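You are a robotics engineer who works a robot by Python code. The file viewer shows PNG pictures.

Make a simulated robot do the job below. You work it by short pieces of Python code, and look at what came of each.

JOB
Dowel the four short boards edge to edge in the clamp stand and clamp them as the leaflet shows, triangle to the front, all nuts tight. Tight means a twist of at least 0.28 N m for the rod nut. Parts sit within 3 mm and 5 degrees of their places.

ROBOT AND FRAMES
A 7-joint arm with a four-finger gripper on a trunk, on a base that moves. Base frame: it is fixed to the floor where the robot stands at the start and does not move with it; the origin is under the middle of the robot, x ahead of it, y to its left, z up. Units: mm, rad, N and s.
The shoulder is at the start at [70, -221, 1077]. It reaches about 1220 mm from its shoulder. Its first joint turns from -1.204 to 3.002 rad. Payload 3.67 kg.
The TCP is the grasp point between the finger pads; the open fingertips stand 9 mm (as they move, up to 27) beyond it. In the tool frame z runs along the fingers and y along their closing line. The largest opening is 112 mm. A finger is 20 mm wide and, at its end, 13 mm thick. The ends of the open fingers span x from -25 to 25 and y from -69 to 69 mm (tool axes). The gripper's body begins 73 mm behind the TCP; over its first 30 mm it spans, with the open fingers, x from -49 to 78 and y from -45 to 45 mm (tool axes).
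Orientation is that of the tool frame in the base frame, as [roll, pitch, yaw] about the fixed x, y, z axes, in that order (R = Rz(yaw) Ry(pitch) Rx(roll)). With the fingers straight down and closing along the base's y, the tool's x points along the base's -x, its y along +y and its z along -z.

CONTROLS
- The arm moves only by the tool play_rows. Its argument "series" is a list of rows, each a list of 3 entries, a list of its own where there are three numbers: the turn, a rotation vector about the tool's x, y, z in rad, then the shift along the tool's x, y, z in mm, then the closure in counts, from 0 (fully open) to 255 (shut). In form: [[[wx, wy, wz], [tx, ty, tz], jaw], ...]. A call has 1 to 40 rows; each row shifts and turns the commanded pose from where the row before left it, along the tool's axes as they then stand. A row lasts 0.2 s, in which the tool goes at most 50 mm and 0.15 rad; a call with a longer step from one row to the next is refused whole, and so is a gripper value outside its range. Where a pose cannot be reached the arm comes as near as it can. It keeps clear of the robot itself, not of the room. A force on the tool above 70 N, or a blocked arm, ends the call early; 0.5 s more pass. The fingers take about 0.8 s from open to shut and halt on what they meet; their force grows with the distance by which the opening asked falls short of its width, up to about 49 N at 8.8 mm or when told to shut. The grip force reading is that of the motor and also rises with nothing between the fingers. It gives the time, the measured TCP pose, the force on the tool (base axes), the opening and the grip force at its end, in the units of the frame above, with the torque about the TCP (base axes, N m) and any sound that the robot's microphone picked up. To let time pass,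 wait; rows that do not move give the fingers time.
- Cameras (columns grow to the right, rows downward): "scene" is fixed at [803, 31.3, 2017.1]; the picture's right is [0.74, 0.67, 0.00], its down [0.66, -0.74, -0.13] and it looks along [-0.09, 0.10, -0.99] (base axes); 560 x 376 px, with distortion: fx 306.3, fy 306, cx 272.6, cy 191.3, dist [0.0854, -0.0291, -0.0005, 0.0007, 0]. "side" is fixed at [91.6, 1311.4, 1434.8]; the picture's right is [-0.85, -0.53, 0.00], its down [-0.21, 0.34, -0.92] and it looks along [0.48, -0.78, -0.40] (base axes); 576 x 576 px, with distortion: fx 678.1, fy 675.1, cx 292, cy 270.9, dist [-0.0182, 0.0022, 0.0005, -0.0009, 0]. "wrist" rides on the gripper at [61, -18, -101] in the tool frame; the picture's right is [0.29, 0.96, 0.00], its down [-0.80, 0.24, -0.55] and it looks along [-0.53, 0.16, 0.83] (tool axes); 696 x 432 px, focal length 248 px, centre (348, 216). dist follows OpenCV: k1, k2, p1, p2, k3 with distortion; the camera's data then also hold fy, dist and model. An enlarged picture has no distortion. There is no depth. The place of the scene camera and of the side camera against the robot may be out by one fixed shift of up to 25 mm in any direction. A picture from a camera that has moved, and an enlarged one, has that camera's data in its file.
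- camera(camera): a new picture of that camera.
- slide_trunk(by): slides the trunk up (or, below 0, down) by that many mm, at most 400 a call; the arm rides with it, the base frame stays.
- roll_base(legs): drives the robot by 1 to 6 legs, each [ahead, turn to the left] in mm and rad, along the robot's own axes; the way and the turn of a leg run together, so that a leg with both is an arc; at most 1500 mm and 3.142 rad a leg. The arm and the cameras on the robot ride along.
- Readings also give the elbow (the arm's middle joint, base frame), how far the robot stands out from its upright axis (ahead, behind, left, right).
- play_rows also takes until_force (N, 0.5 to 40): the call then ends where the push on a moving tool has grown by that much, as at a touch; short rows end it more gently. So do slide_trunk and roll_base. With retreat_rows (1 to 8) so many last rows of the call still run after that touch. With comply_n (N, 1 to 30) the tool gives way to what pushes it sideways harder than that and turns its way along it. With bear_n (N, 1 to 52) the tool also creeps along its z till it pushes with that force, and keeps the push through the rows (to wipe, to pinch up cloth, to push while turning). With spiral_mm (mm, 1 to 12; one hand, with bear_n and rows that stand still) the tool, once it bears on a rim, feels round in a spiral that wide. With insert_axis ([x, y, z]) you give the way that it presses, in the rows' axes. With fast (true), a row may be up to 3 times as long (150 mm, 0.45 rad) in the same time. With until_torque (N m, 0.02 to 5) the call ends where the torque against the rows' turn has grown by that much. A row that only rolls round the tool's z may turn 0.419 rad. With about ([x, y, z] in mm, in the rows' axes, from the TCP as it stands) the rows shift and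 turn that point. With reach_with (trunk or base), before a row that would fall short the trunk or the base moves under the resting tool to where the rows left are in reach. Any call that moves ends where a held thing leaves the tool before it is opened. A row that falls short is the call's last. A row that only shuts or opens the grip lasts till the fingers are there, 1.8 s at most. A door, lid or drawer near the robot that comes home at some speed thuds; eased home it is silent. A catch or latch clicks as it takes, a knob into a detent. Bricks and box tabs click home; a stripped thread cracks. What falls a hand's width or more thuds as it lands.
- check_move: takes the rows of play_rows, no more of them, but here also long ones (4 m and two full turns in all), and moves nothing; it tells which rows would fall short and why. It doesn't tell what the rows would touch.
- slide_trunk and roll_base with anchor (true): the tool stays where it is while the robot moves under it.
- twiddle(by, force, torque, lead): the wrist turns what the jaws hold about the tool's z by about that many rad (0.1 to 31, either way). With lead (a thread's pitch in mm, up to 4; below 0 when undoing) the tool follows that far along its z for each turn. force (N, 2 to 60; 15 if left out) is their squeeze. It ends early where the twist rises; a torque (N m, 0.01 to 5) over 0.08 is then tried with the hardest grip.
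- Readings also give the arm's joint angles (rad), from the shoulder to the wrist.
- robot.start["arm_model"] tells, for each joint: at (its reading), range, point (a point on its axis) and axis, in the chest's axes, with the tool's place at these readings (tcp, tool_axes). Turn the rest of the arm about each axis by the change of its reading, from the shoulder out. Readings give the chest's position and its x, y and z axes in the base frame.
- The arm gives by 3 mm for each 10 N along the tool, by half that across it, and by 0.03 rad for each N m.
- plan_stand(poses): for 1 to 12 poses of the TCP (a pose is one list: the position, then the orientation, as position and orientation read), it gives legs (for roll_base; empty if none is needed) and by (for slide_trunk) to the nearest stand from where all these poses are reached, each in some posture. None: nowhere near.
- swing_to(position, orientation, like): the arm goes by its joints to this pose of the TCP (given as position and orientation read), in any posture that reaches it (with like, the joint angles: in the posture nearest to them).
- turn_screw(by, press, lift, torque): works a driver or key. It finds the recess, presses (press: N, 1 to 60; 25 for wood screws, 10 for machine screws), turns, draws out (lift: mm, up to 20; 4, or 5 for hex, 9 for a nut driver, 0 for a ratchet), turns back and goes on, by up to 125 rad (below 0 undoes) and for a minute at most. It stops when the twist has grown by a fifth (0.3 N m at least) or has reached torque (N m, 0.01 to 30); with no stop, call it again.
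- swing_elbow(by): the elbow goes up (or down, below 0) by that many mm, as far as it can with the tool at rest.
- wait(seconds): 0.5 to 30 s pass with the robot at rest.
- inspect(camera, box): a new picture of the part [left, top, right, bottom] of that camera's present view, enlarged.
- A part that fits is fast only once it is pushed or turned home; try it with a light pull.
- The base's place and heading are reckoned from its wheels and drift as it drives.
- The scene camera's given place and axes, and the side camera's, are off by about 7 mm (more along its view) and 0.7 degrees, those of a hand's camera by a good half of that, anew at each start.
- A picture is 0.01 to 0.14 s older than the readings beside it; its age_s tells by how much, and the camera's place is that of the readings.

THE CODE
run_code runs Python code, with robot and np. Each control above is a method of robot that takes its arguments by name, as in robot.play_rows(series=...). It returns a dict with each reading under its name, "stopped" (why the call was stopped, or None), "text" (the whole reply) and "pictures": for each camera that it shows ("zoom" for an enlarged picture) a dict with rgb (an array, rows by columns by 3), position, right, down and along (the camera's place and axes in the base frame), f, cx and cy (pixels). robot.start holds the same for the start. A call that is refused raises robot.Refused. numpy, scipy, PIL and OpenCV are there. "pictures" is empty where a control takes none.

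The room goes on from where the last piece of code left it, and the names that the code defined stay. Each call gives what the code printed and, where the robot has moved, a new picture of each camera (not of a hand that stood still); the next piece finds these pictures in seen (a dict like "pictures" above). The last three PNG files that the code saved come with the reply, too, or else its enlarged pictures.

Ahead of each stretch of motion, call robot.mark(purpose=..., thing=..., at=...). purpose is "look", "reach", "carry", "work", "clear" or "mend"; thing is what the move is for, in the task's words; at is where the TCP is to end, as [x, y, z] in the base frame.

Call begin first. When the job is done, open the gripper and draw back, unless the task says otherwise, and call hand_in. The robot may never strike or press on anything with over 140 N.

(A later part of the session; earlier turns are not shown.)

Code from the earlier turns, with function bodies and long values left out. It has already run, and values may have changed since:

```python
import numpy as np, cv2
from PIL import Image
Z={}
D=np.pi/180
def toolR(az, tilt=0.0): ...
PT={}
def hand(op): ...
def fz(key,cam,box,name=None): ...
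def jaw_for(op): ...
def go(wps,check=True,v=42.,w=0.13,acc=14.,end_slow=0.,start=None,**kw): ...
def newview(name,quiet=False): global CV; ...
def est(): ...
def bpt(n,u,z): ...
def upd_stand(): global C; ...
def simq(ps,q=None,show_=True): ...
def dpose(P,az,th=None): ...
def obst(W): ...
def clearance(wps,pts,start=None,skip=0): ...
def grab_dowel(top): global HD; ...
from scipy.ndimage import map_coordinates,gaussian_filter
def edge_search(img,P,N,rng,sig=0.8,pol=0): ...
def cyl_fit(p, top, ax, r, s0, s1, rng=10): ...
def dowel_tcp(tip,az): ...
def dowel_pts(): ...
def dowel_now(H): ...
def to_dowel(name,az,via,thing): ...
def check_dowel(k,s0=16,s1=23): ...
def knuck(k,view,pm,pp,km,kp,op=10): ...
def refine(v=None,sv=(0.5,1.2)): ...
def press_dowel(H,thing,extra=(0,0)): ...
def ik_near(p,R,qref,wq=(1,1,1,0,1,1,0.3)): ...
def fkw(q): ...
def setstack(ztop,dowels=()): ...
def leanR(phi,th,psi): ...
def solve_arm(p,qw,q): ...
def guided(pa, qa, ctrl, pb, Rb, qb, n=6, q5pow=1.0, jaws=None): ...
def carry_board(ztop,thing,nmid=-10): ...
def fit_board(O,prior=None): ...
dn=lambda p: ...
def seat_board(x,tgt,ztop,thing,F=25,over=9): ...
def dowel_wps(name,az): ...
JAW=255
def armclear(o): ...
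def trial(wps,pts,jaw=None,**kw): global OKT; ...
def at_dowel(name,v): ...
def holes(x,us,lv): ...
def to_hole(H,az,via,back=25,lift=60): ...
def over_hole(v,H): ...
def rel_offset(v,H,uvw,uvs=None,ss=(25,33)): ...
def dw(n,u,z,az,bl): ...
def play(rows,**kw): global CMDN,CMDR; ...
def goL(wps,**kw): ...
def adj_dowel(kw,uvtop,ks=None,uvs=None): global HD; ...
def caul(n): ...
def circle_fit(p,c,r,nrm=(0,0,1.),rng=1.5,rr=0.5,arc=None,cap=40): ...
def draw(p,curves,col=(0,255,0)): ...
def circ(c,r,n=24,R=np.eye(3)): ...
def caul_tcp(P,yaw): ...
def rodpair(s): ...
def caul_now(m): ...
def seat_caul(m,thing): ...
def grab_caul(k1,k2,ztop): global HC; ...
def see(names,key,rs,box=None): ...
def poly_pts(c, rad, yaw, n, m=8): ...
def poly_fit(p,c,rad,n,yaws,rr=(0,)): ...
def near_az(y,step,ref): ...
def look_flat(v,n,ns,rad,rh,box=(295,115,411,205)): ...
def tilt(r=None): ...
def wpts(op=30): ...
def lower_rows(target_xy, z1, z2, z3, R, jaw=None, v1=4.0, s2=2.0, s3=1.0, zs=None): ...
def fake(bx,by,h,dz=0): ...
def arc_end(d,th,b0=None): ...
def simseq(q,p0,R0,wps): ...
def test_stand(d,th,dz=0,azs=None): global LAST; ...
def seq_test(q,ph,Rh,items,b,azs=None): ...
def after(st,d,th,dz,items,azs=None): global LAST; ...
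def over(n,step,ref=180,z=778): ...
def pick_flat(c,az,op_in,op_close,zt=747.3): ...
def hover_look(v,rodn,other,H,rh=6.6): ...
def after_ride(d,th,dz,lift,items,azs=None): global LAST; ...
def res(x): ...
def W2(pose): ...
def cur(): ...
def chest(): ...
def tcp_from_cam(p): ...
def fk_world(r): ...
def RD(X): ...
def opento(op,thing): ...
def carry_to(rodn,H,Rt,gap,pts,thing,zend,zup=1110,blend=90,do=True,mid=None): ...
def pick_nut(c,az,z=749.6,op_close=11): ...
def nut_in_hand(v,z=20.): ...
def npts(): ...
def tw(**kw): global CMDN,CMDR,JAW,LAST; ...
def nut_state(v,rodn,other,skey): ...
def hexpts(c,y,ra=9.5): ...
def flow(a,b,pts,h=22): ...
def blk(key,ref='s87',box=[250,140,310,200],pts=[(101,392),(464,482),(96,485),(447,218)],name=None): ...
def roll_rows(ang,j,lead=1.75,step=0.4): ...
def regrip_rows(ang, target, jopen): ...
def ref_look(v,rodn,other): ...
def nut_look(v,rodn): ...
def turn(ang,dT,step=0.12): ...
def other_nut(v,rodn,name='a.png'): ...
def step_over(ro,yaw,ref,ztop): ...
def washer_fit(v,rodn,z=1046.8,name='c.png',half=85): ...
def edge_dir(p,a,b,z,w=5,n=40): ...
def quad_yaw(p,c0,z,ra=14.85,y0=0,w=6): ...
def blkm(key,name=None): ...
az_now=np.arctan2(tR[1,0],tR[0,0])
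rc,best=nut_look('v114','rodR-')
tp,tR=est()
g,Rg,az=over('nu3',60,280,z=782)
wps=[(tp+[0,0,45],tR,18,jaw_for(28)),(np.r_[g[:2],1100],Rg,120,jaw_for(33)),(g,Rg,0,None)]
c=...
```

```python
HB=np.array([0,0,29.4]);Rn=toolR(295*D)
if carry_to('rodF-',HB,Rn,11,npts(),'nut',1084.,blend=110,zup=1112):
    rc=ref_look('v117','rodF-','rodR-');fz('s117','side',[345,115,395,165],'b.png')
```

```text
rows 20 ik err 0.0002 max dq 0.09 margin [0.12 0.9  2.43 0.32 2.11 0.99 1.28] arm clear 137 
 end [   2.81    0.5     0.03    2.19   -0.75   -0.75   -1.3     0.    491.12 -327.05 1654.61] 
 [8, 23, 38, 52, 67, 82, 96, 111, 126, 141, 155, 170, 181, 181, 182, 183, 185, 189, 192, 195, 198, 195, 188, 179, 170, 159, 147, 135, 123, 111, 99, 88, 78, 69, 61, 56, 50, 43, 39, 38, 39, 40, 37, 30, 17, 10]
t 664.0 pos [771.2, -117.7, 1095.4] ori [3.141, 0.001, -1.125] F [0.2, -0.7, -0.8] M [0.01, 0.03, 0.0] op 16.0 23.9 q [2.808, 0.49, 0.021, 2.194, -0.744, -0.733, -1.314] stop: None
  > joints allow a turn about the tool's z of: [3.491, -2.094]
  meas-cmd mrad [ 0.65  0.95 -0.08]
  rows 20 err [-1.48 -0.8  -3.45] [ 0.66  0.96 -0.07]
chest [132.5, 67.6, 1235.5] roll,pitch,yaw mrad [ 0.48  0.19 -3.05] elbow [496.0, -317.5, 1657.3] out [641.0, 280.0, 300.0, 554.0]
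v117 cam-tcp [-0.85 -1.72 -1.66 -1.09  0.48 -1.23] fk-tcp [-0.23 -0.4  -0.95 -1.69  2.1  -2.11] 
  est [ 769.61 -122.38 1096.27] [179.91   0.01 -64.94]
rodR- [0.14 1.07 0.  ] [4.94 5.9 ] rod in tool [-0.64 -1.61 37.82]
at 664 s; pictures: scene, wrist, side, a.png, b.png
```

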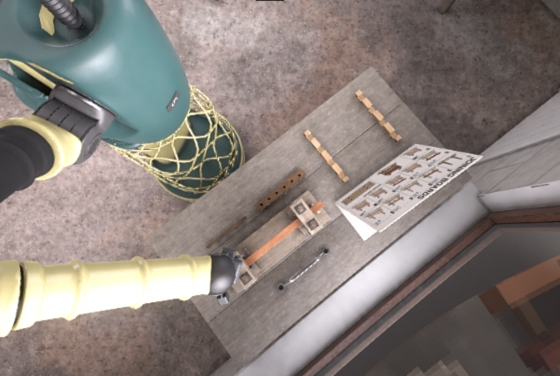

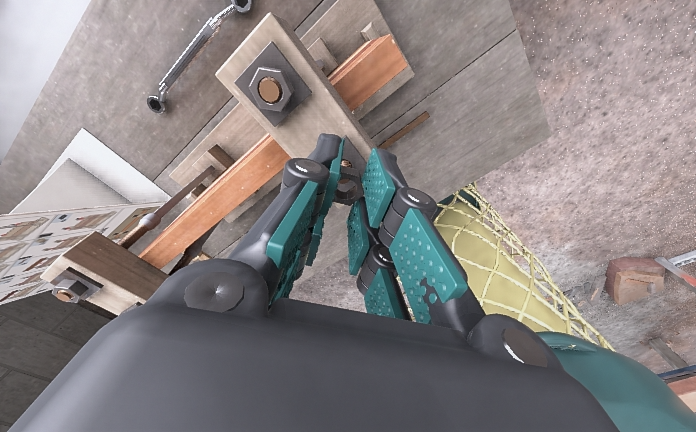

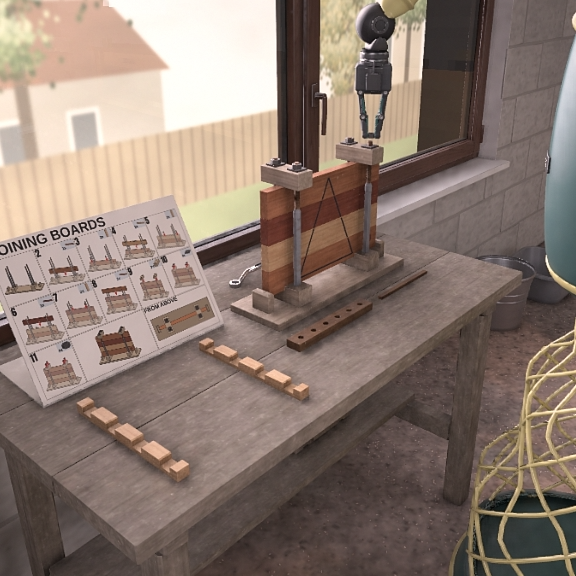

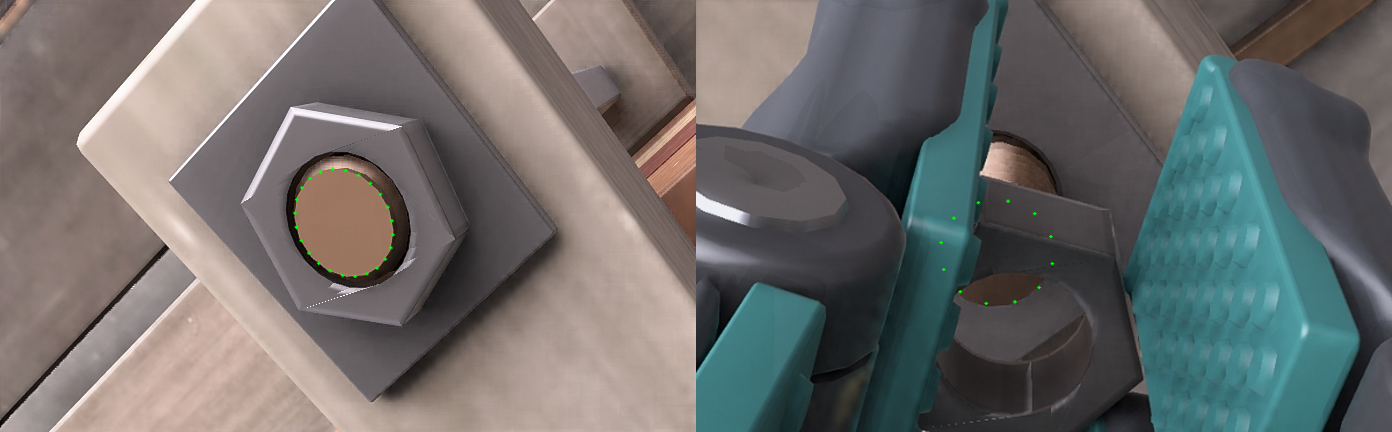

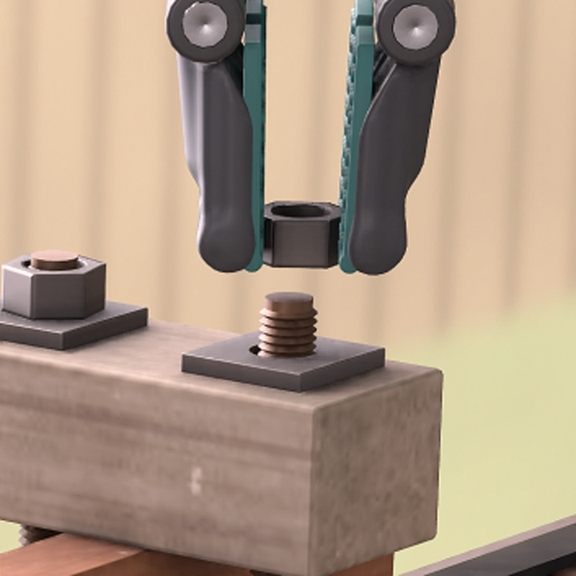

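```python
tp,tR=est();xy=(tp+tR@[-0.3,-1.7,29.4])[:2]
rows=lower_rows(xy,1091.5,1088.5,1081,Rn,v1=2,s2=1.0,s3=0.75)
r=play(rows,until_force=4);rc=ref_look('v118','rodF-','rodR-');fz('s118','side',[345,115,395,165],'b.png')
```

```text
t 667.0 pos [771.9, -115.4, 1084.4] ori [3.141, 0.001, -1.125] F [-1.7, -1.5, -0.1] M [0.0, -0.03, 0.01] op 16.0 23.5 q [2.787, 0.492, 0.024, 2.194, -0.759, -0.716, -1.3] stop: stopped in row 12: the force on the tool changed by as much as was asked; the commanded pose now lies on the row's line, as far along as the tool got
  > joints allow a turn about the tool's z of: [3.491, -2.094]
  > stopped in row 12: the force on the tool changed by as much as was asked; the commanded pose now lies on the row's line, as far along as the tool got
  meas-cmd mrad [-0.02  2.15  1.  ]
v118 cam-tcp [ 1.47 -0.59 -1.04 -0.05  0.54 -1.6 ] fk-tcp [ 0.58 -0.06 -0.73 -1.27  0.78 -1.19] 
  est [ 770.33 -121.24 1084.99] [179.94   0.03 -64.95]
rodR- [-0.46  0.82  0.  ] [4.93 5.91] rod in tool [ 0.06  0.21 26.54]
at 667 s; pictures: scene, wrist, side, a.png, b.png
```

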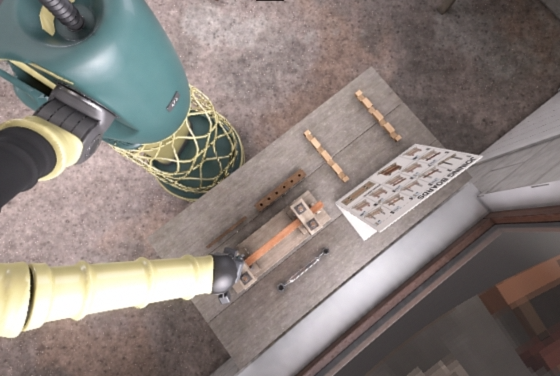

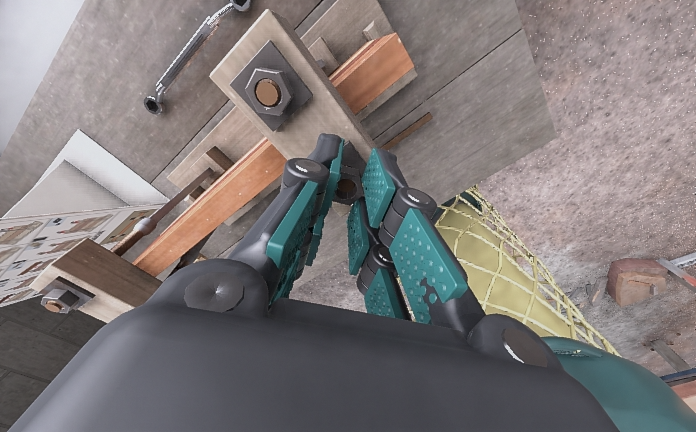

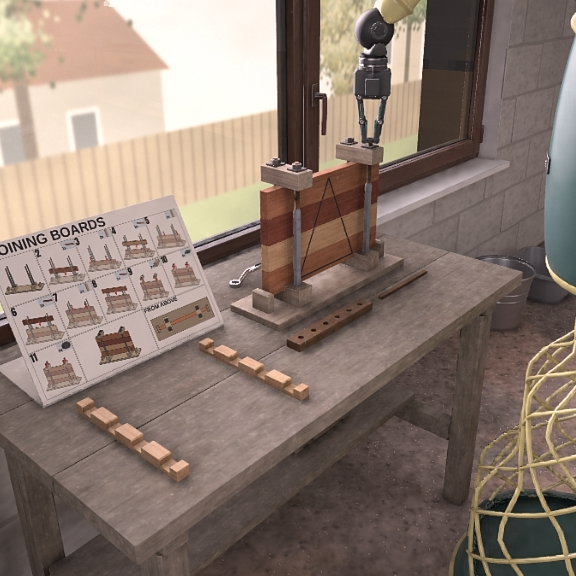

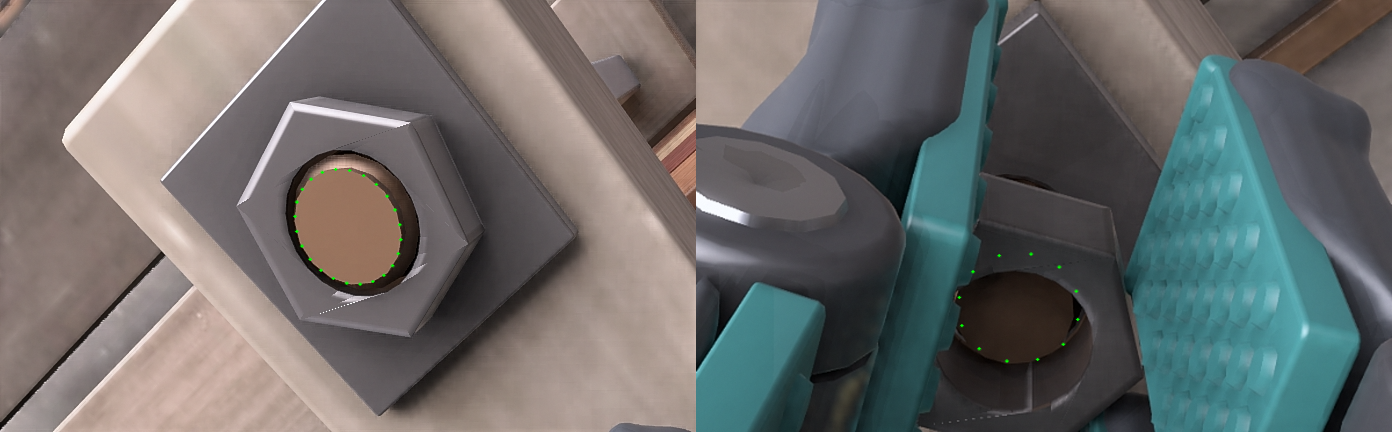

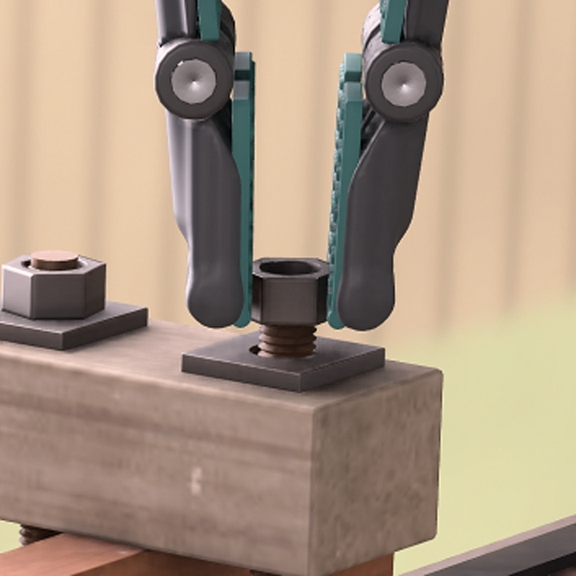

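```python
tp=cur()[0];robot.mark(purpose='work',thing='nut',at=RD(tp-[0,0,8]))
r=tw(by=21,lead=1.75,force=15)
rc,best=nut_look('v119','rodF-');blkm('s119','b.png')
```

```text
t 730.2 pos [771.9, -116.6, 1082.3] ori [3.123, 0.009, 2.971] F [-0.17, -0.3, -0.57] M [-0.03, 0.02, 0.0] op 24.9 0.0 q [2.74, 0.059, -0.239, 2.204, 0.112, -0.524, 0.086] stop: None
  > fingers rolled: 20.996
  > strokes: 8
v119 cam-tcp [-0.07  0.33  0.89 -2.39  0.63 -0.14] fk-tcp [ 0.39  0.52  0.15  0.49 -0.42 -0.05] 
  est [ 769.78 -121.61 1081.96] [178.9    0.51 169.68]
rod [0.   0.35 0.  ] [4.95 6.32] in tool [-0.64 -0.55 23.51]
nut top above rod top -1.0 yaw 49.5 score 3.34 nut top in tool z 24.511534153980357 hand az mod 60 49.68332522608253
flow [[-0.6000000238418579, 2.5], [-0.20000000298023224, -3.299999952316284], [26.100000381469727, -332.3999938964844], [-7.199999809265137, -2.5999999046325684]] tilt deg (rear down +) 0.78
at 730 s; pictures: scene, wrist, side, a.png, b.png
```

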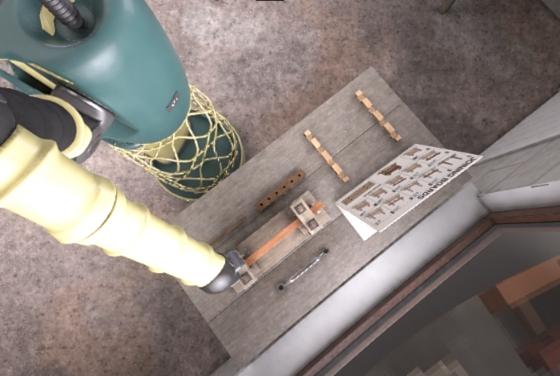

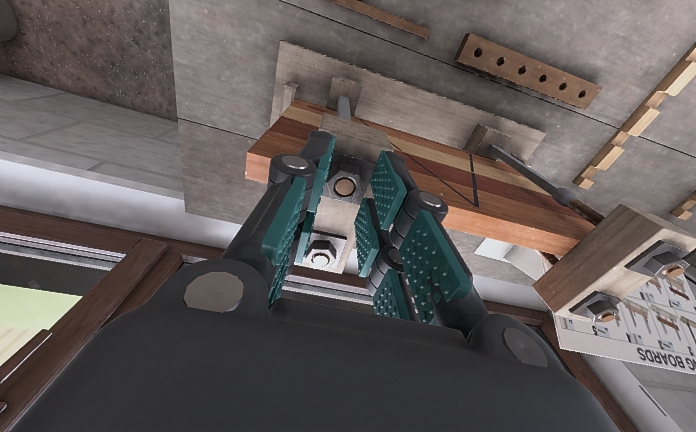

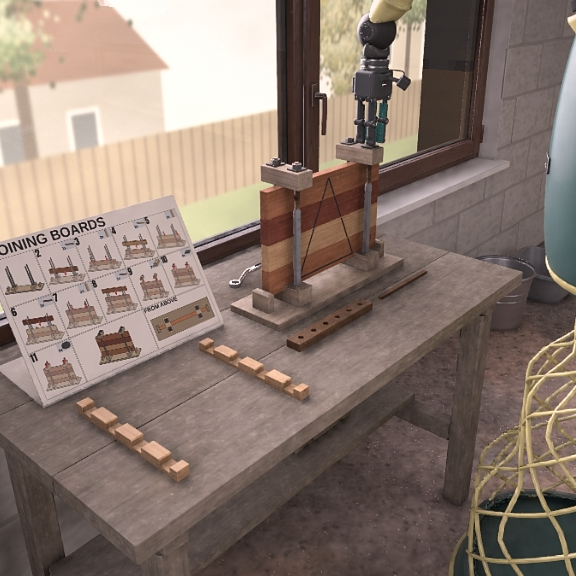

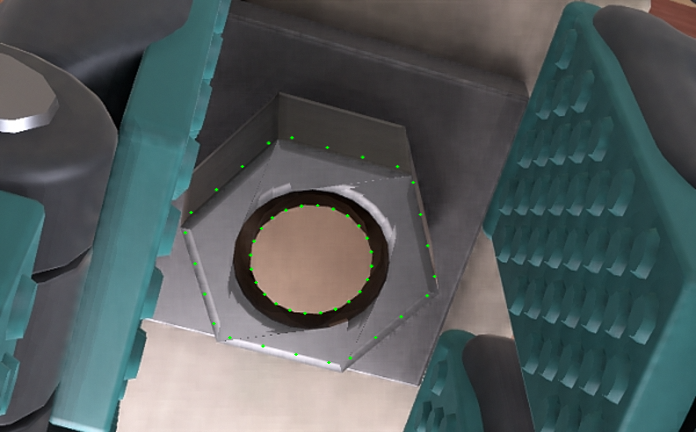

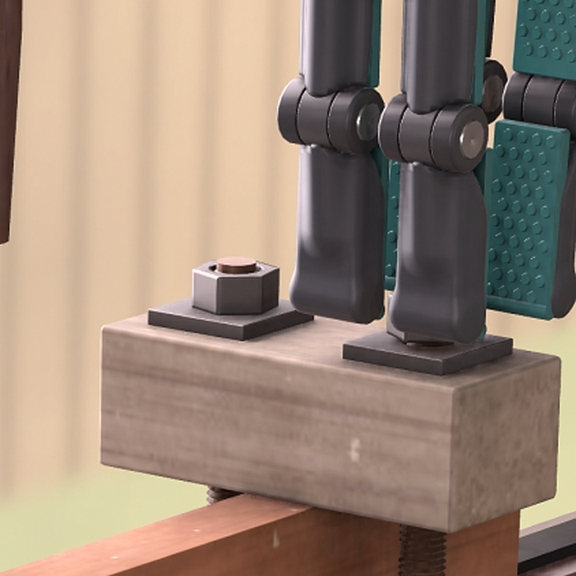

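```python
def stroke(back,fwd,target,jg,dT,step=0.33):
    rows=([] if JAW<=jaw_for(24) else [[[0,0,0],[0,0,0],jaw_for(26)]])+regrip_rows(-back,target,jaw_for(26))+[[[0,0,0],[0,0,0],jg]]
    play(rows)
    return play(roll_rows(fwd,jg,step=step),until_torque=dT)
tp,tR=est();ax=(rc+tR@[0.4,0,0])[:2]
r=stroke(np.pi,np.pi,np.r_[ax,1078.3],jaw_for(11),0.3)
newview('v120');tp,tR=est();blkm('s120')
if not r['stopped']:
    r=stroke(np.pi,np.pi,np.r_[tp[:2]*0.5+ax*0.5,1077.5],255,0.4)
rc,best=nut_look('v121','rodF-');blkm('s121','b.png')
```

```text
t 732.9 pos [771.9, -116.4, 1078.7] ori [3.139, -0.007, -0.171] F [-0.6, -0.2, 2.0] M [0.0, 0.02, 0.0] op 15.8 22.1 q [2.754, 0.689, 0.155, 2.199, -1.007, -0.866, -2.044] stop: None
  > joints allow a turn about the tool's z of: [4.538, -1.047]
  meas-cmd mrad [-3.17 -6.47 -0.12]
t 735.5 pos [772.2, -116.0, 1076.5] ori [3.14, 0.002, 2.97] F [-0.5, 1.5, 1.4] M [0.09, -0.04, 0.03] op 15.8 21.0 q [2.723, 0.04, -0.243, 2.197, 0.126, -0.529, 0.077] stop: None
  > joints allow a turn about the tool's z of: [1.396, -4.189]
  meas-cmd mrad [ 3.43  0.93 -0.23]
v120 cam-tcp [-0.88  0.36 -0.78 -0.11 -0.54 -2.45] fk-tcp [-0.63  0.48 -1.2  -0.13 -0.93 -2.62] 
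  est [ 770.67 -121.13 1077.16] [179.9    0.14 169.72]
flow [[-0.6000000238418579, 2.5], [-0.30000001192092896, -3.4000000953674316], [21.399999618530273, -339.1000061035156], [-18.600000381469727, -4.699999809265137]] tilt deg (rear down +) 0.78
t 738.6 pos [772.1, -116.0, 1076.7] ori [3.139, -0.004, -0.17] F [2.5, -0.1, -0.2] M [0.01, -0.04, -0.02] op 15.8 49.3 q [2.754, 0.689, 0.154, 2.201, -1.007, -0.864, -2.046] stop: None
  > joints allow a turn about the tool's z of: [4.538, -1.047]
  meas-cmd mrad [-1.   -3.35  1.73]
t 741.2 pos [773.5, -116.8, 1077.2] ori [-3.14, 0.002, 2.969] F [-1.6, -0.7, 0.7] M [0.18, 0.08, 0.0] op 15.8 48.8 q [2.724, 0.051, -0.236, 2.197, 0.096, -0.527, 0.108] stop: None
  > joints allow a turn about the tool's z of: [1.396, -4.189]
  meas-cmd mrad [ 0.59 -0.72 -0.88]
v121 cam-tcp [-0.13  0.58  0.08  0.35  1.04  0.04] fk-tcp [ 0.67  0.12  1.73 -0.27 -0.24 -0.31] 
  est [ 771.29 -121.87 1076.6 ] [-179.91    0.1   169.57]
rod [0.85 0.15 0.  ] [4.92 5.94] in tool [-0.15 -0.13 18.15]
nut top above rod top -1.5 yaw 49.5 score 2.91 nut top in tool z 19.65054489023121 hand az mod 60 49.57016048457629
flow [[-0.699999988079071, 1.600000023841858], [-0.10000000149011612, -1.7999999523162842], [20.100000381469727, -333.70001220703125], [-26.899999618530273, -4.099999904632568]] tilt deg (rear down +) 0.46
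at 741 s; pictures: scene, wrist, side, a.png, b.png
```

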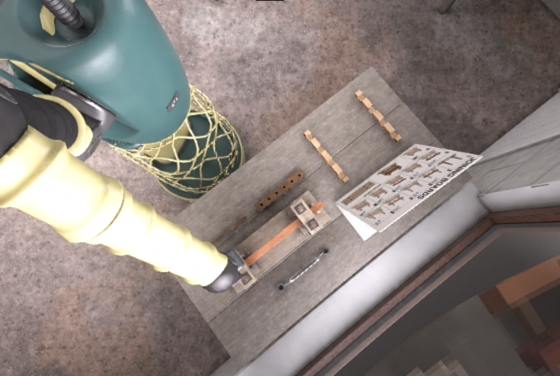

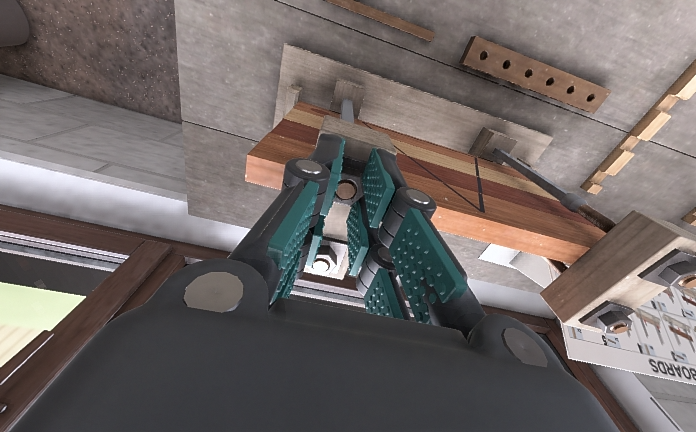

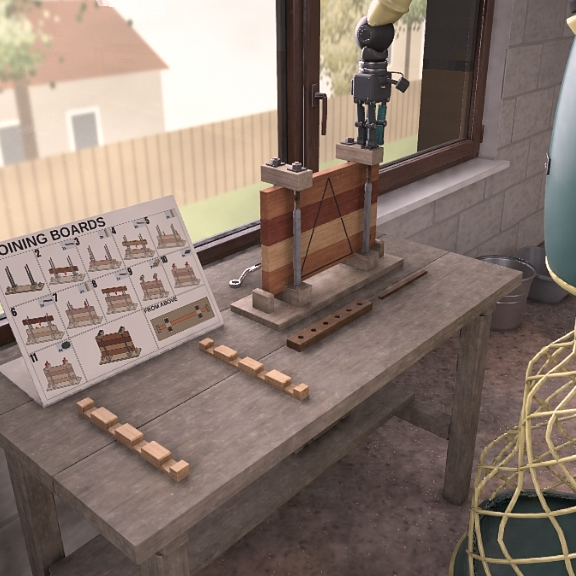

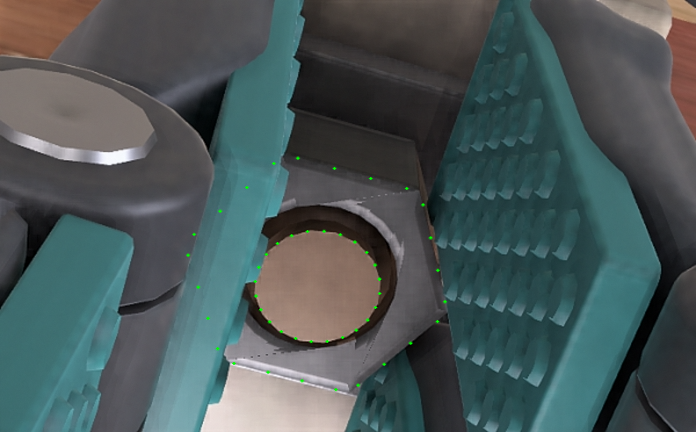

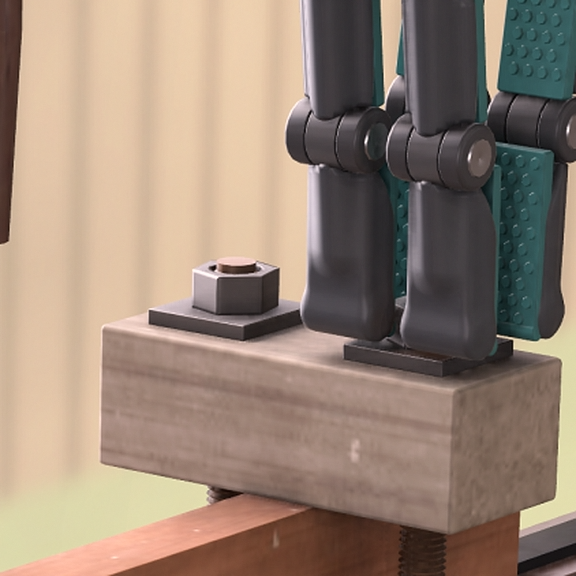

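```python
tp,tR=est()
r=stroke(np.pi,4.3,np.r_[tp[:2],1076.8],255,0.42,step=0.27)
rc,best=nut_look('v122','rodF-');blkm('s122','b.png')
```

```text
t 744.3 pos [773.4, -116.7, 1077.5] ori [3.137, -0.001, -0.172] F [2.1, 1.1, 0.4] M [0.02, -0.03, 0.04] op 15.8 48.3 q [2.751, 0.695, 0.161, 2.199, -1.012, -0.874, -2.039] stop: None
  > joints allow a turn about the tool's z of: [4.712, -1.047]
  meas-cmd mrad [-4.2  -0.46  0.18]
t 748.1 pos [772.5, -116.5, 1076.1] ori [-3.141, 0.002, 1.814] F [-0.8, -1.3, -0.4] M [0.04, 0.01, 0.18] op 15.8 49.1 q [2.653, -0.171, -0.38, 2.197, 0.574, -0.613, 0.824] stop: None
  > joints allow a turn about the tool's z of: [0.349, -5.411]
  meas-cmd mrad [-0.89 -0.11  2.16]
v122 cam-tcp [ 1.6   0.22  0.58 -0.64  0.06  0.23] fk-tcp [ 1.21 -1.01 -0.76  0.24  1.04 -1.76] 
  est [ 769.95 -120.97 1076.16] [-179.97    0.09  103.42]
rod [-0.6  0.8  0. ] [4.95 4.9 ] in tool [-0.41 -0.06 17.71]
nut top above rod top -2.5 yaw 46.5 score 3.01 nut top in tool z 20.21435947938728 hand az mod 60 43.4174052770927
flow [[-1.0, -0.5], [-1.0, 1.899999976158142], [96.80000305175781, -313.29998779296875], [-38.099998474121094, 3.0999999046325684]] tilt deg (rear down +) -0.33
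at 748 s; pictures: scene, wrist, side, a.png, b.png
```

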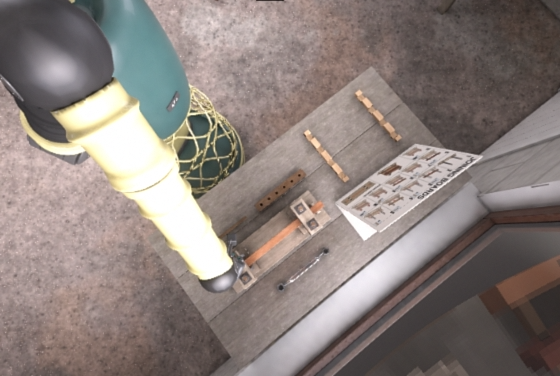

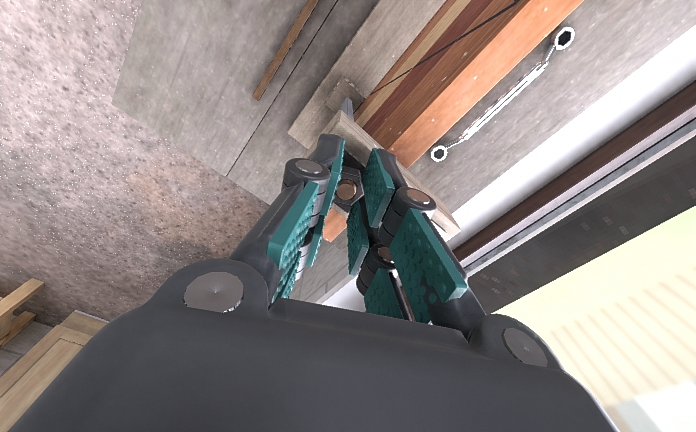

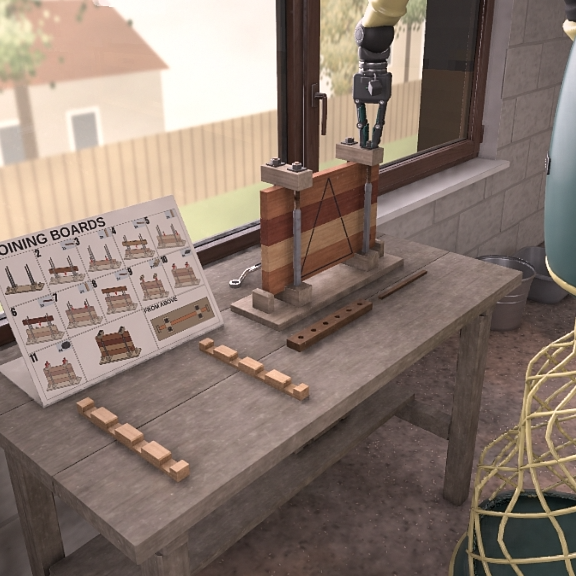

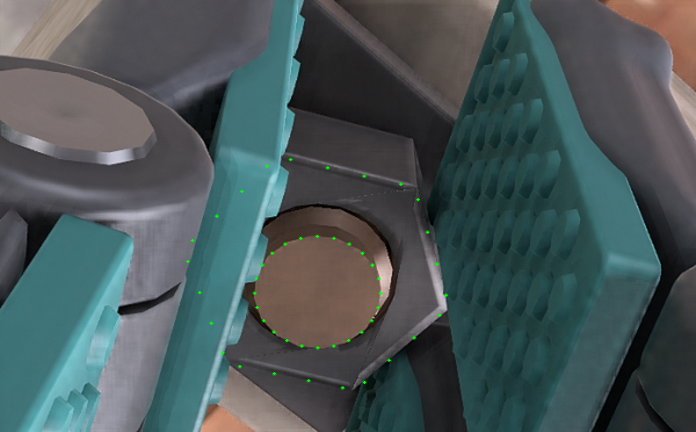

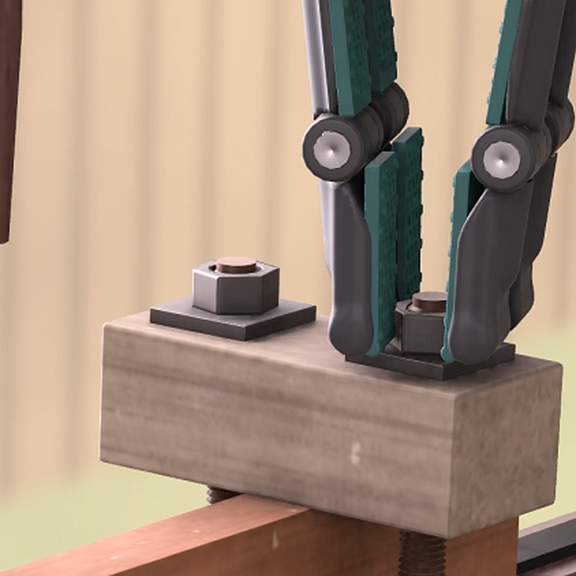

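```python
tp,tR=est()
r=stroke(123*D,2.3,np.r_[tp[:2],1076.0],255,0.42,step=0.2)
rc,best=nut_look('v123','rodF-');blkm('s123','b.png')
```

```text
t 750.9 pos [772.7, -116.4, 1075.0] ori [-3.14, 0.001, -2.319] F [1.8, -0.1, 0.3] M [0.01, 0.0, 0.01] op 15.8 49.1 q [2.758, 0.241, -0.124, 2.199, -0.34, -0.548, -0.483] stop: None
  > joints allow a turn about the tool's z of: [2.443, -3.316]
  meas-cmd mrad [-0.72 -1.99  5.19]
t 754.6 pos [772.8, -116.5, 1074.8] ori [3.137, -0.002, 2.591] F [1.4, -3.0, 1.3] M [-0.06, -0.06, -0.08] op 15.8 48.5 q [2.705, -0.016, -0.278, 2.199, 0.258, -0.538, 0.335] stop: stopped in row 9: the torque grew by the amount asked; the commanded pose is now the measured one
  > joints allow a turn about the tool's z of: [1.047, -4.538]
  > stopped in row 9: the torque grew by the amount asked; the commanded pose is now the measured one
  meas-cmd mrad [  4.57  -1.25 270.13]
v123 cam-tcp [-0.12  0.33  0.23  1.73 -2.39  1.6 ] fk-tcp [ 1.68 -0.41 -0.96  3.08 -2.34 -1.25] 
  est [ 770.27 -121.57 1075.05] [179.83  -0.02 147.9 ]
rod [0.18 0.4  0.  ] [4.97 5.75] in tool [-0.56  0.01 16.6 ]
nut top above rod top -3.0 yaw 31.5 score 2.7 nut top in tool z 19.60002399859533 hand az mod 60 27.9001112402471
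flow [[-0.30000001192092896, -1.600000023841858], [-0.8999999761581421, 3.4000000953674316], [68.9000015258789, -316.1000061035156], [-34.900001525878906, 2.299999952316284]] tilt deg (rear down +) -0.67
at 755 s; pictures: scene, wrist, side, a.png, b.png
```

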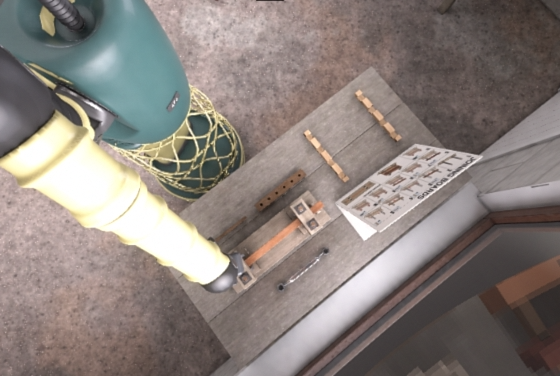

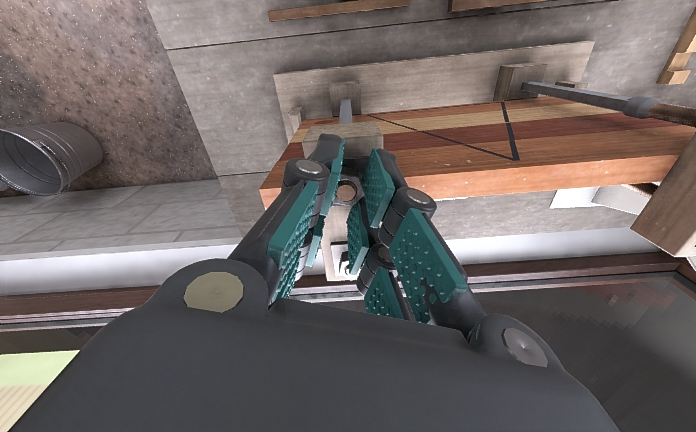

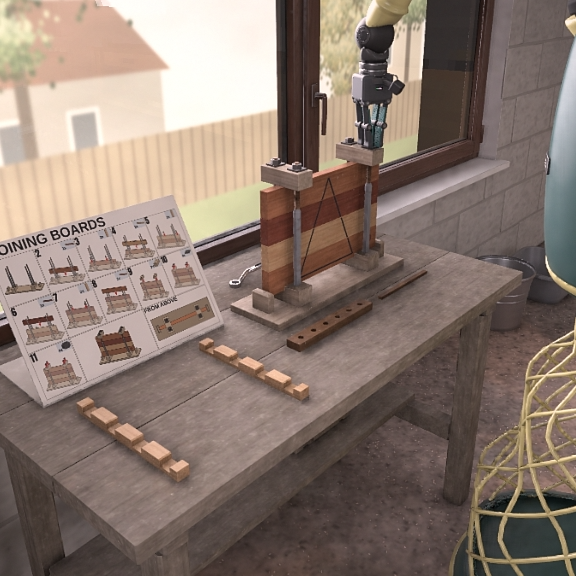

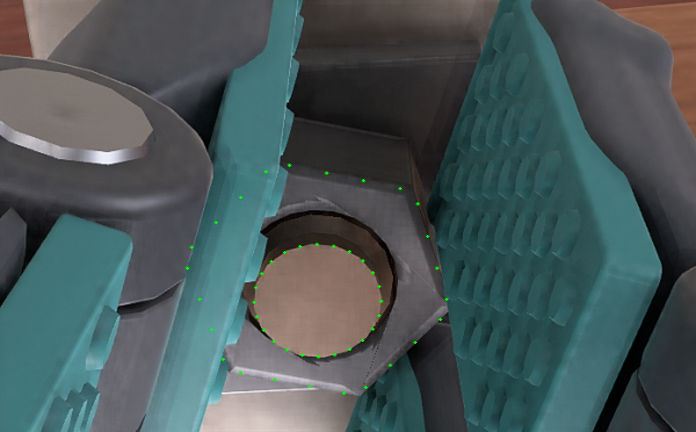

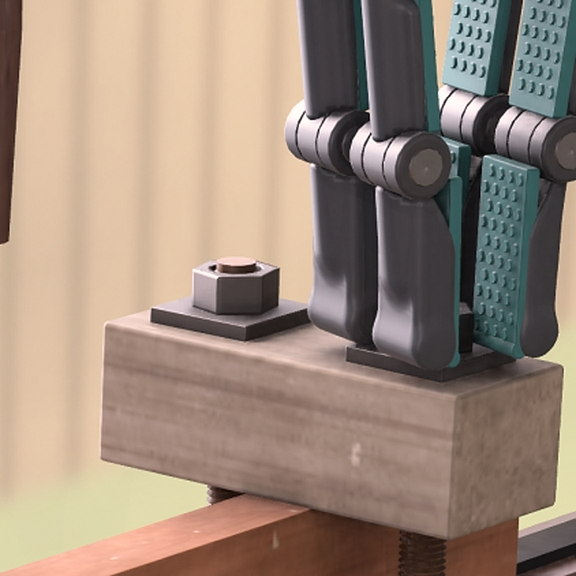

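```python
def hop(ro,az,z=1078.5,zup=1099):
    opento(32,'nut');tp,tR=est();R_=toolR(az)
    az0=np.arctan2(tR[1,0],tR[0,0]);az0=near_az(az0,2*np.pi,250*D);Rm=toolR((az0+az)/2)
    wps=[(np.r_[tp[:2],zup],tR,9,None),(np.r_[(tp[:2]+ro[:2])/2,zup+2],Rm,9,None),(np.r_[ro[:2],zup+1],R_,9,None),(np.r_[ro[:2],z],R_,0,None)]
    robot.mark(purpose='reach',thing='nut',at=RD(np.r_[ro[:2],1076.5]))
    return goL(wps,v=20 if np.linalg.norm(tp[:2]-ro[:2])<100 else 30,w=0.14,acc=7)
ro=PT['rodR-']+[0.2,0.4,0]
r=hop(ro,303*D);rc,best=nut_look('v124','rodR-');blkm('s124','b.png')
```

```text
t 755.6 pos [772.2, -115.9, 1074.5] ori [3.139, -0.002, 2.591] F [1.25, -1.21, 0.79] M [0.0, 0.01, -0.01] op 32.1 0.1 q [2.705, -0.016, -0.276, 2.199, 0.258, -0.536, 0.335] stop: None
  > joints allow a turn about the tool's z of: [1.047, -4.538]
  meas-cmd mrad [-1.69  1.06  0.  ]
t 761.1 pos [832.4, -125.0, 1077.8] ori [3.136, -0.003, -0.983] F [0.0, 0.4, -1.0] M [0.01, 0.01, 0.0] op 32.1 0.1 q [2.697, 0.557, 0.08, 2.053, -0.798, -0.799, -1.461] stop: None
  > joints allow a turn about the tool's z of: [4.014, -1.745]
  meas-cmd mrad [-5.58  3.05  2.34]
  rows 25 err [ 0.32  1.36 -0.7 ] [-5.57  3.05  2.3 ]
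v124 cam-tcp [ 0.07  0.01  0.08  1.47 -2.18 -0.72] fk-tcp [-0.42  1.48 -1.2   0.14 -2.16 -0.1 ] 
  est [ 829.77 -131.06 1078.18] [179.71  -0.09 -56.85]
rod [-0.67  0.98  0.  ] [4.95 4.55] in tool [ 0.09  0.83 19.68]
nut top above rod top -2.0 yaw 3.0 score 3.38 nut top in tool z 21.682464424857056 hand az mod 60 3.1472196938060293
flow [[-0.20000000298023224, -1.399999976158142], [-0.8999999761581421, 3.4000000953674316], [-1.600000023841858, -0.20000000298023224], [-2.5, 2.9000000953674316]] tilt deg (rear down +) -0.64
at 761 s; pictures: scene, wrist, side, a.png, b.png
```

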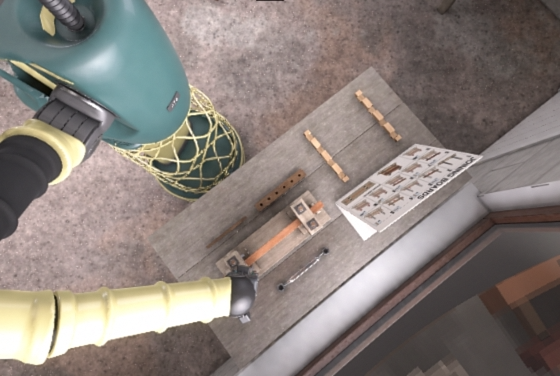

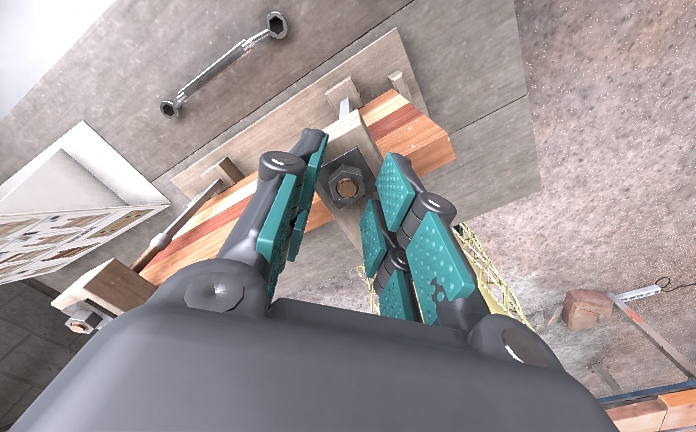

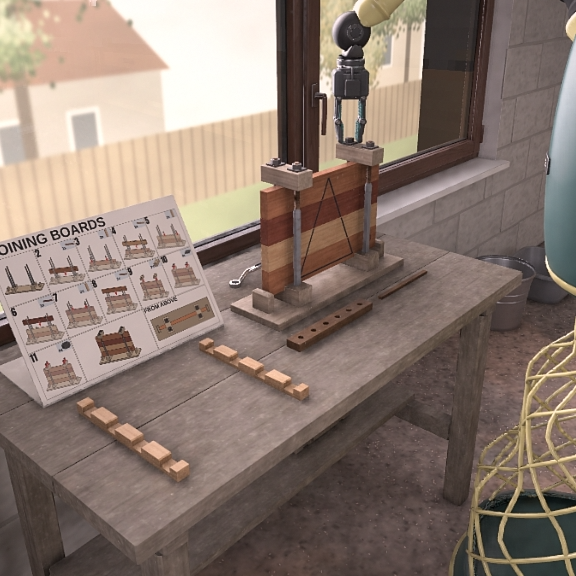

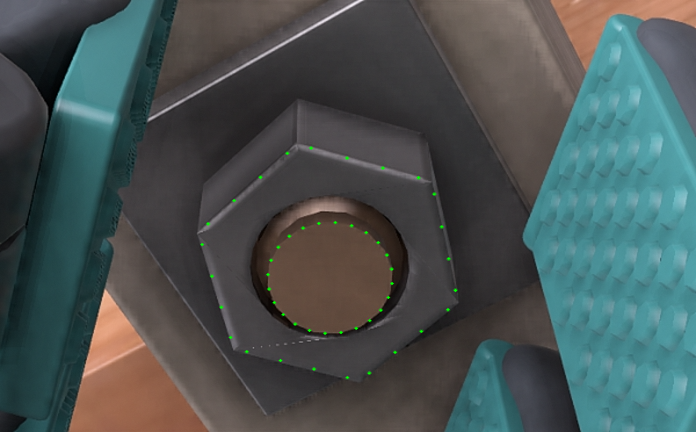

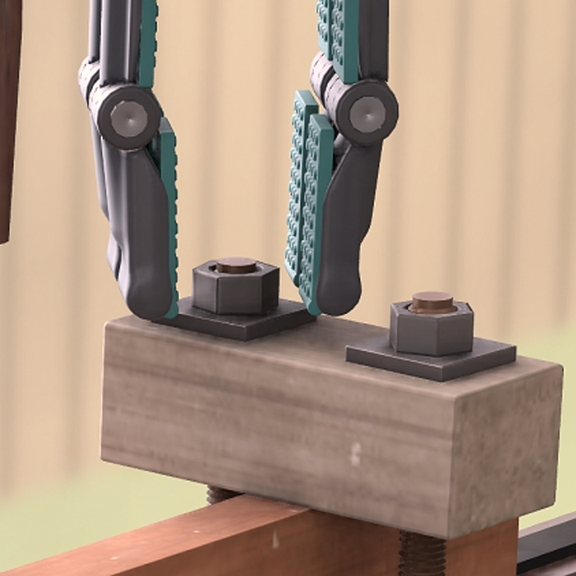

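```python
robot.mark(purpose='work',thing='nut',at=RD(np.r_[rc[:2],1076.3]))
r=play([[[0,0,0],[0.45,0.85,0.9],jaw_for(24)],[[0,0,0],[0,0,0],255]])
r=play(roll_rows(3.85,255,step=0.22),until_torque=0.42);rc,best=nut_look('v125','rodR-');blkm('s125','b.png');blk('s125p')
```

```text
t 761.7 pos [831.2, -125.9, 1077.9] ori [-3.141, 0.002, -0.982] F [-0.3, 3.2, 0.9] M [0.0, 0.0, 0.01] op 15.7 48.6 q [2.7, 0.562, 0.077, 2.056, -0.801, -0.792, -1.461] stop: None
  > joints allow a turn about the tool's z of: [4.014, -1.745]
  meas-cmd mrad [ 4.78 -0.93  2.18]
t 768.1 pos [830.5, -126.8, 1076.4] ori [3.14, 0.002, 1.96] F [-1.2, 0.9, 1.0] M [0.01, 0.04, -0.08] op 15.7 49.0 q [2.595, -0.105, -0.38, 2.058, 0.471, -0.653, 0.771] stop: stopped in row 17: the torque grew by the amount asked; the commanded pose is now the measured one
  > joints allow a turn about the tool's z of: [0.698, -5.061]
  > stopped in row 17: the torque grew by the amount asked; the commanded pose is now the measured one
  meas-cmd mrad [  1.44  -3.33 201.  ]
v125 cam-tcp [1.32 2.25 0.27 1.53 1.53 1.49] fk-tcp [ 1.9  -0.04 -0.43  2.55  2.45 -0.28] 
  est [ 828.61 -131.4  1076.45] [179.99   0.04 111.73]
rod [-1.23  1.12  0.  ] [4.92 5.32] in tool [-0.06 -0.15 17.95]
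nut top above rod top -2.75 yaw 55.5 score 3.17 nut top in tool z 20.700226814145978 hand az mod 60 51.73053200636883
flow [[2.299999952316284, 1.100000023841858], [-2.0, 2.299999952316284], [-0.8999999761581421, -0.10000000149011612], [-3.9000000953674316, 2.0]] tilt deg (rear down +) -0.16
flow [[5.5, -1.0], [-2.4000000953674316, 4.800000190734863], [1.399999976158142, 2.0], [-0.30000001192092896, -0.0]] tilt deg (rear down +) -0.71
at 768 s; pictures: scene, wrist, side, a.png, b.png
```

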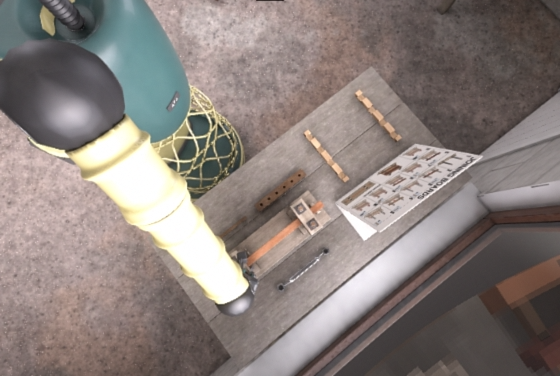

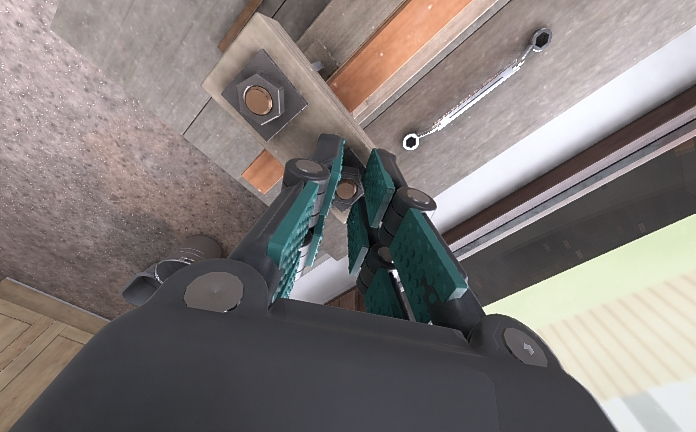

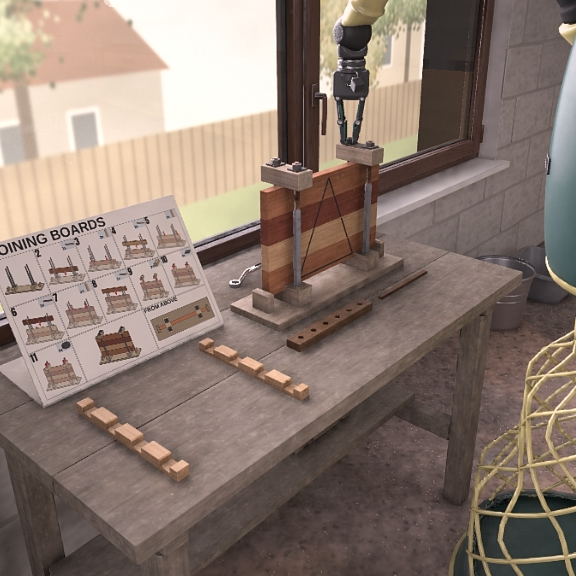

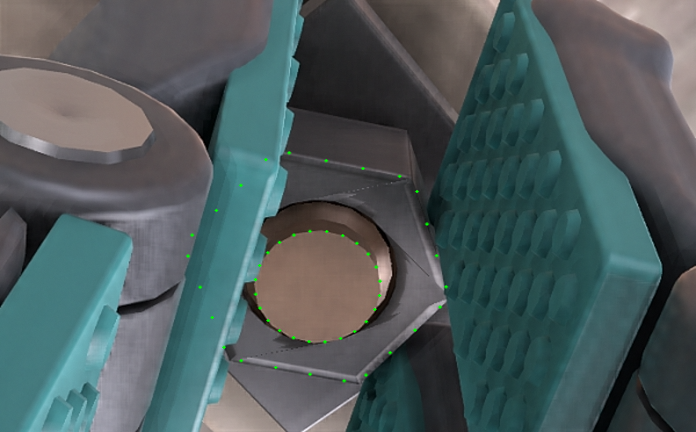

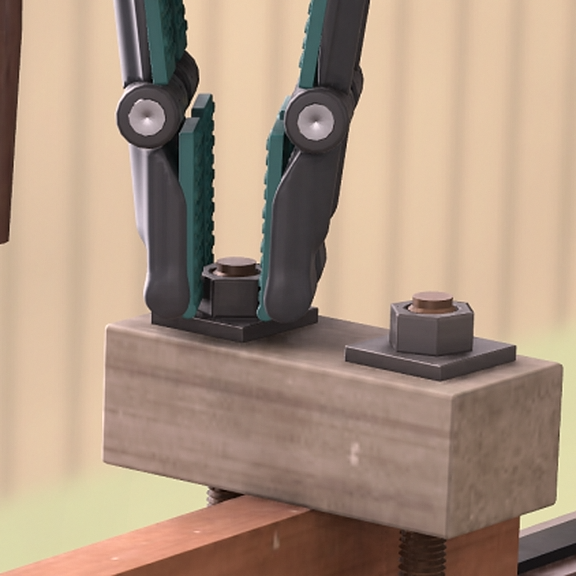

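```python
p,x=washer_fit('v125','rodF-',z=1045.8);print(quad_yaw(p,PT['rodF-']+[x[0]-.8,x[1]+.8,0],1045.8,y0=x[2]))
def side_corners(p,xs,y0,y1):
    g=gaussian_filter(p['rgb'].astype(float),(1,1,0));out=[]
    for x0,(ya,yb) in zip(xs,zip(y0,y1)):
        prof=g[ya:yb].mean(0);gr=np.linalg.norm(np.gradient(prof,axis=0),axis=1);i=x0-6+np.argmax(gr[x0-6:x0+7]);a,b,c=gr[i-1:i+2];out.append(i+.5*(a-c)/(a-2*b+c)+.5)
    l,n,r_=out;return np.round(out,1),round(np.degrees(np.arctan2(n-(l+r_)/2,(r_-l)/2)),2)
a=Z['s125p'];b=Z['s87']
print('R+ before',side_corners(b,(150,247,336),(227,248,223),(236,257,232)),'now',side_corners(a,(153,243,341),(227,251,227),(236,260,236)))
print('F+ before',side_corners(b,(355,457,546),(273,293,268),(283,303,278)),'now',side_corners(a,(354,450,546),(276,299,274),(286,309,284)))
a=Z['s125'];b=Z['s111']
print('R- before',side_corners(b,(150,246,316),(311,327,308),(320,336,317)),'now',side_corners(a,(152,243,319),(311,329,310),(320,338,319)))
print('F- before',side_corners(b,(345,444,515),(349,365,345),(358,375,354)),'now',side_corners(a,(346,439,516),(350,367,348),(359,377,358)))
Image.fromarray(np.hstack([Z['s87']['rgb'][150:340,120:576],Z['s125p']['rgb'][150:340,120:576]])).resize((1824,380),Image.LANCZOS).save('a.png')
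```

```text
rodF- washer offset [ 0.25 -1.  ] yaw vs stand -3.5 score 4.09
[(-4.02, [-30.2, -115.1], 0.041), (-3.24, [-45.8, -129.3], 0.029), (-3.21, [-32.2, -144.8], 0.009), (-2.98, [-16.2, -131.0], 0.135)]
R+ before (array([149.6, 247.5, 337.3]), np.float64(2.48)) now (array([153.2, 244.4, 340.9]), np.float64(-1.6))
F+ before (array([354.1, 458.6, 546.1]), np.float64(5.02)) now (array([354. , 451.7, 546.9]), np.float64(0.75))
R- before (array([150.5, 245.8, 316.7]), np.float64(8.39)) now (array([151.4, 243.1, 318.2]), np.float64(5.68))
F- before (array([345.3, 444.5, 514.9]), np.float64(9.68)) now (array([345.5, 441. , 516.1]), np.float64(6.78))
at 768 s; pictures: c.png, a.png
```

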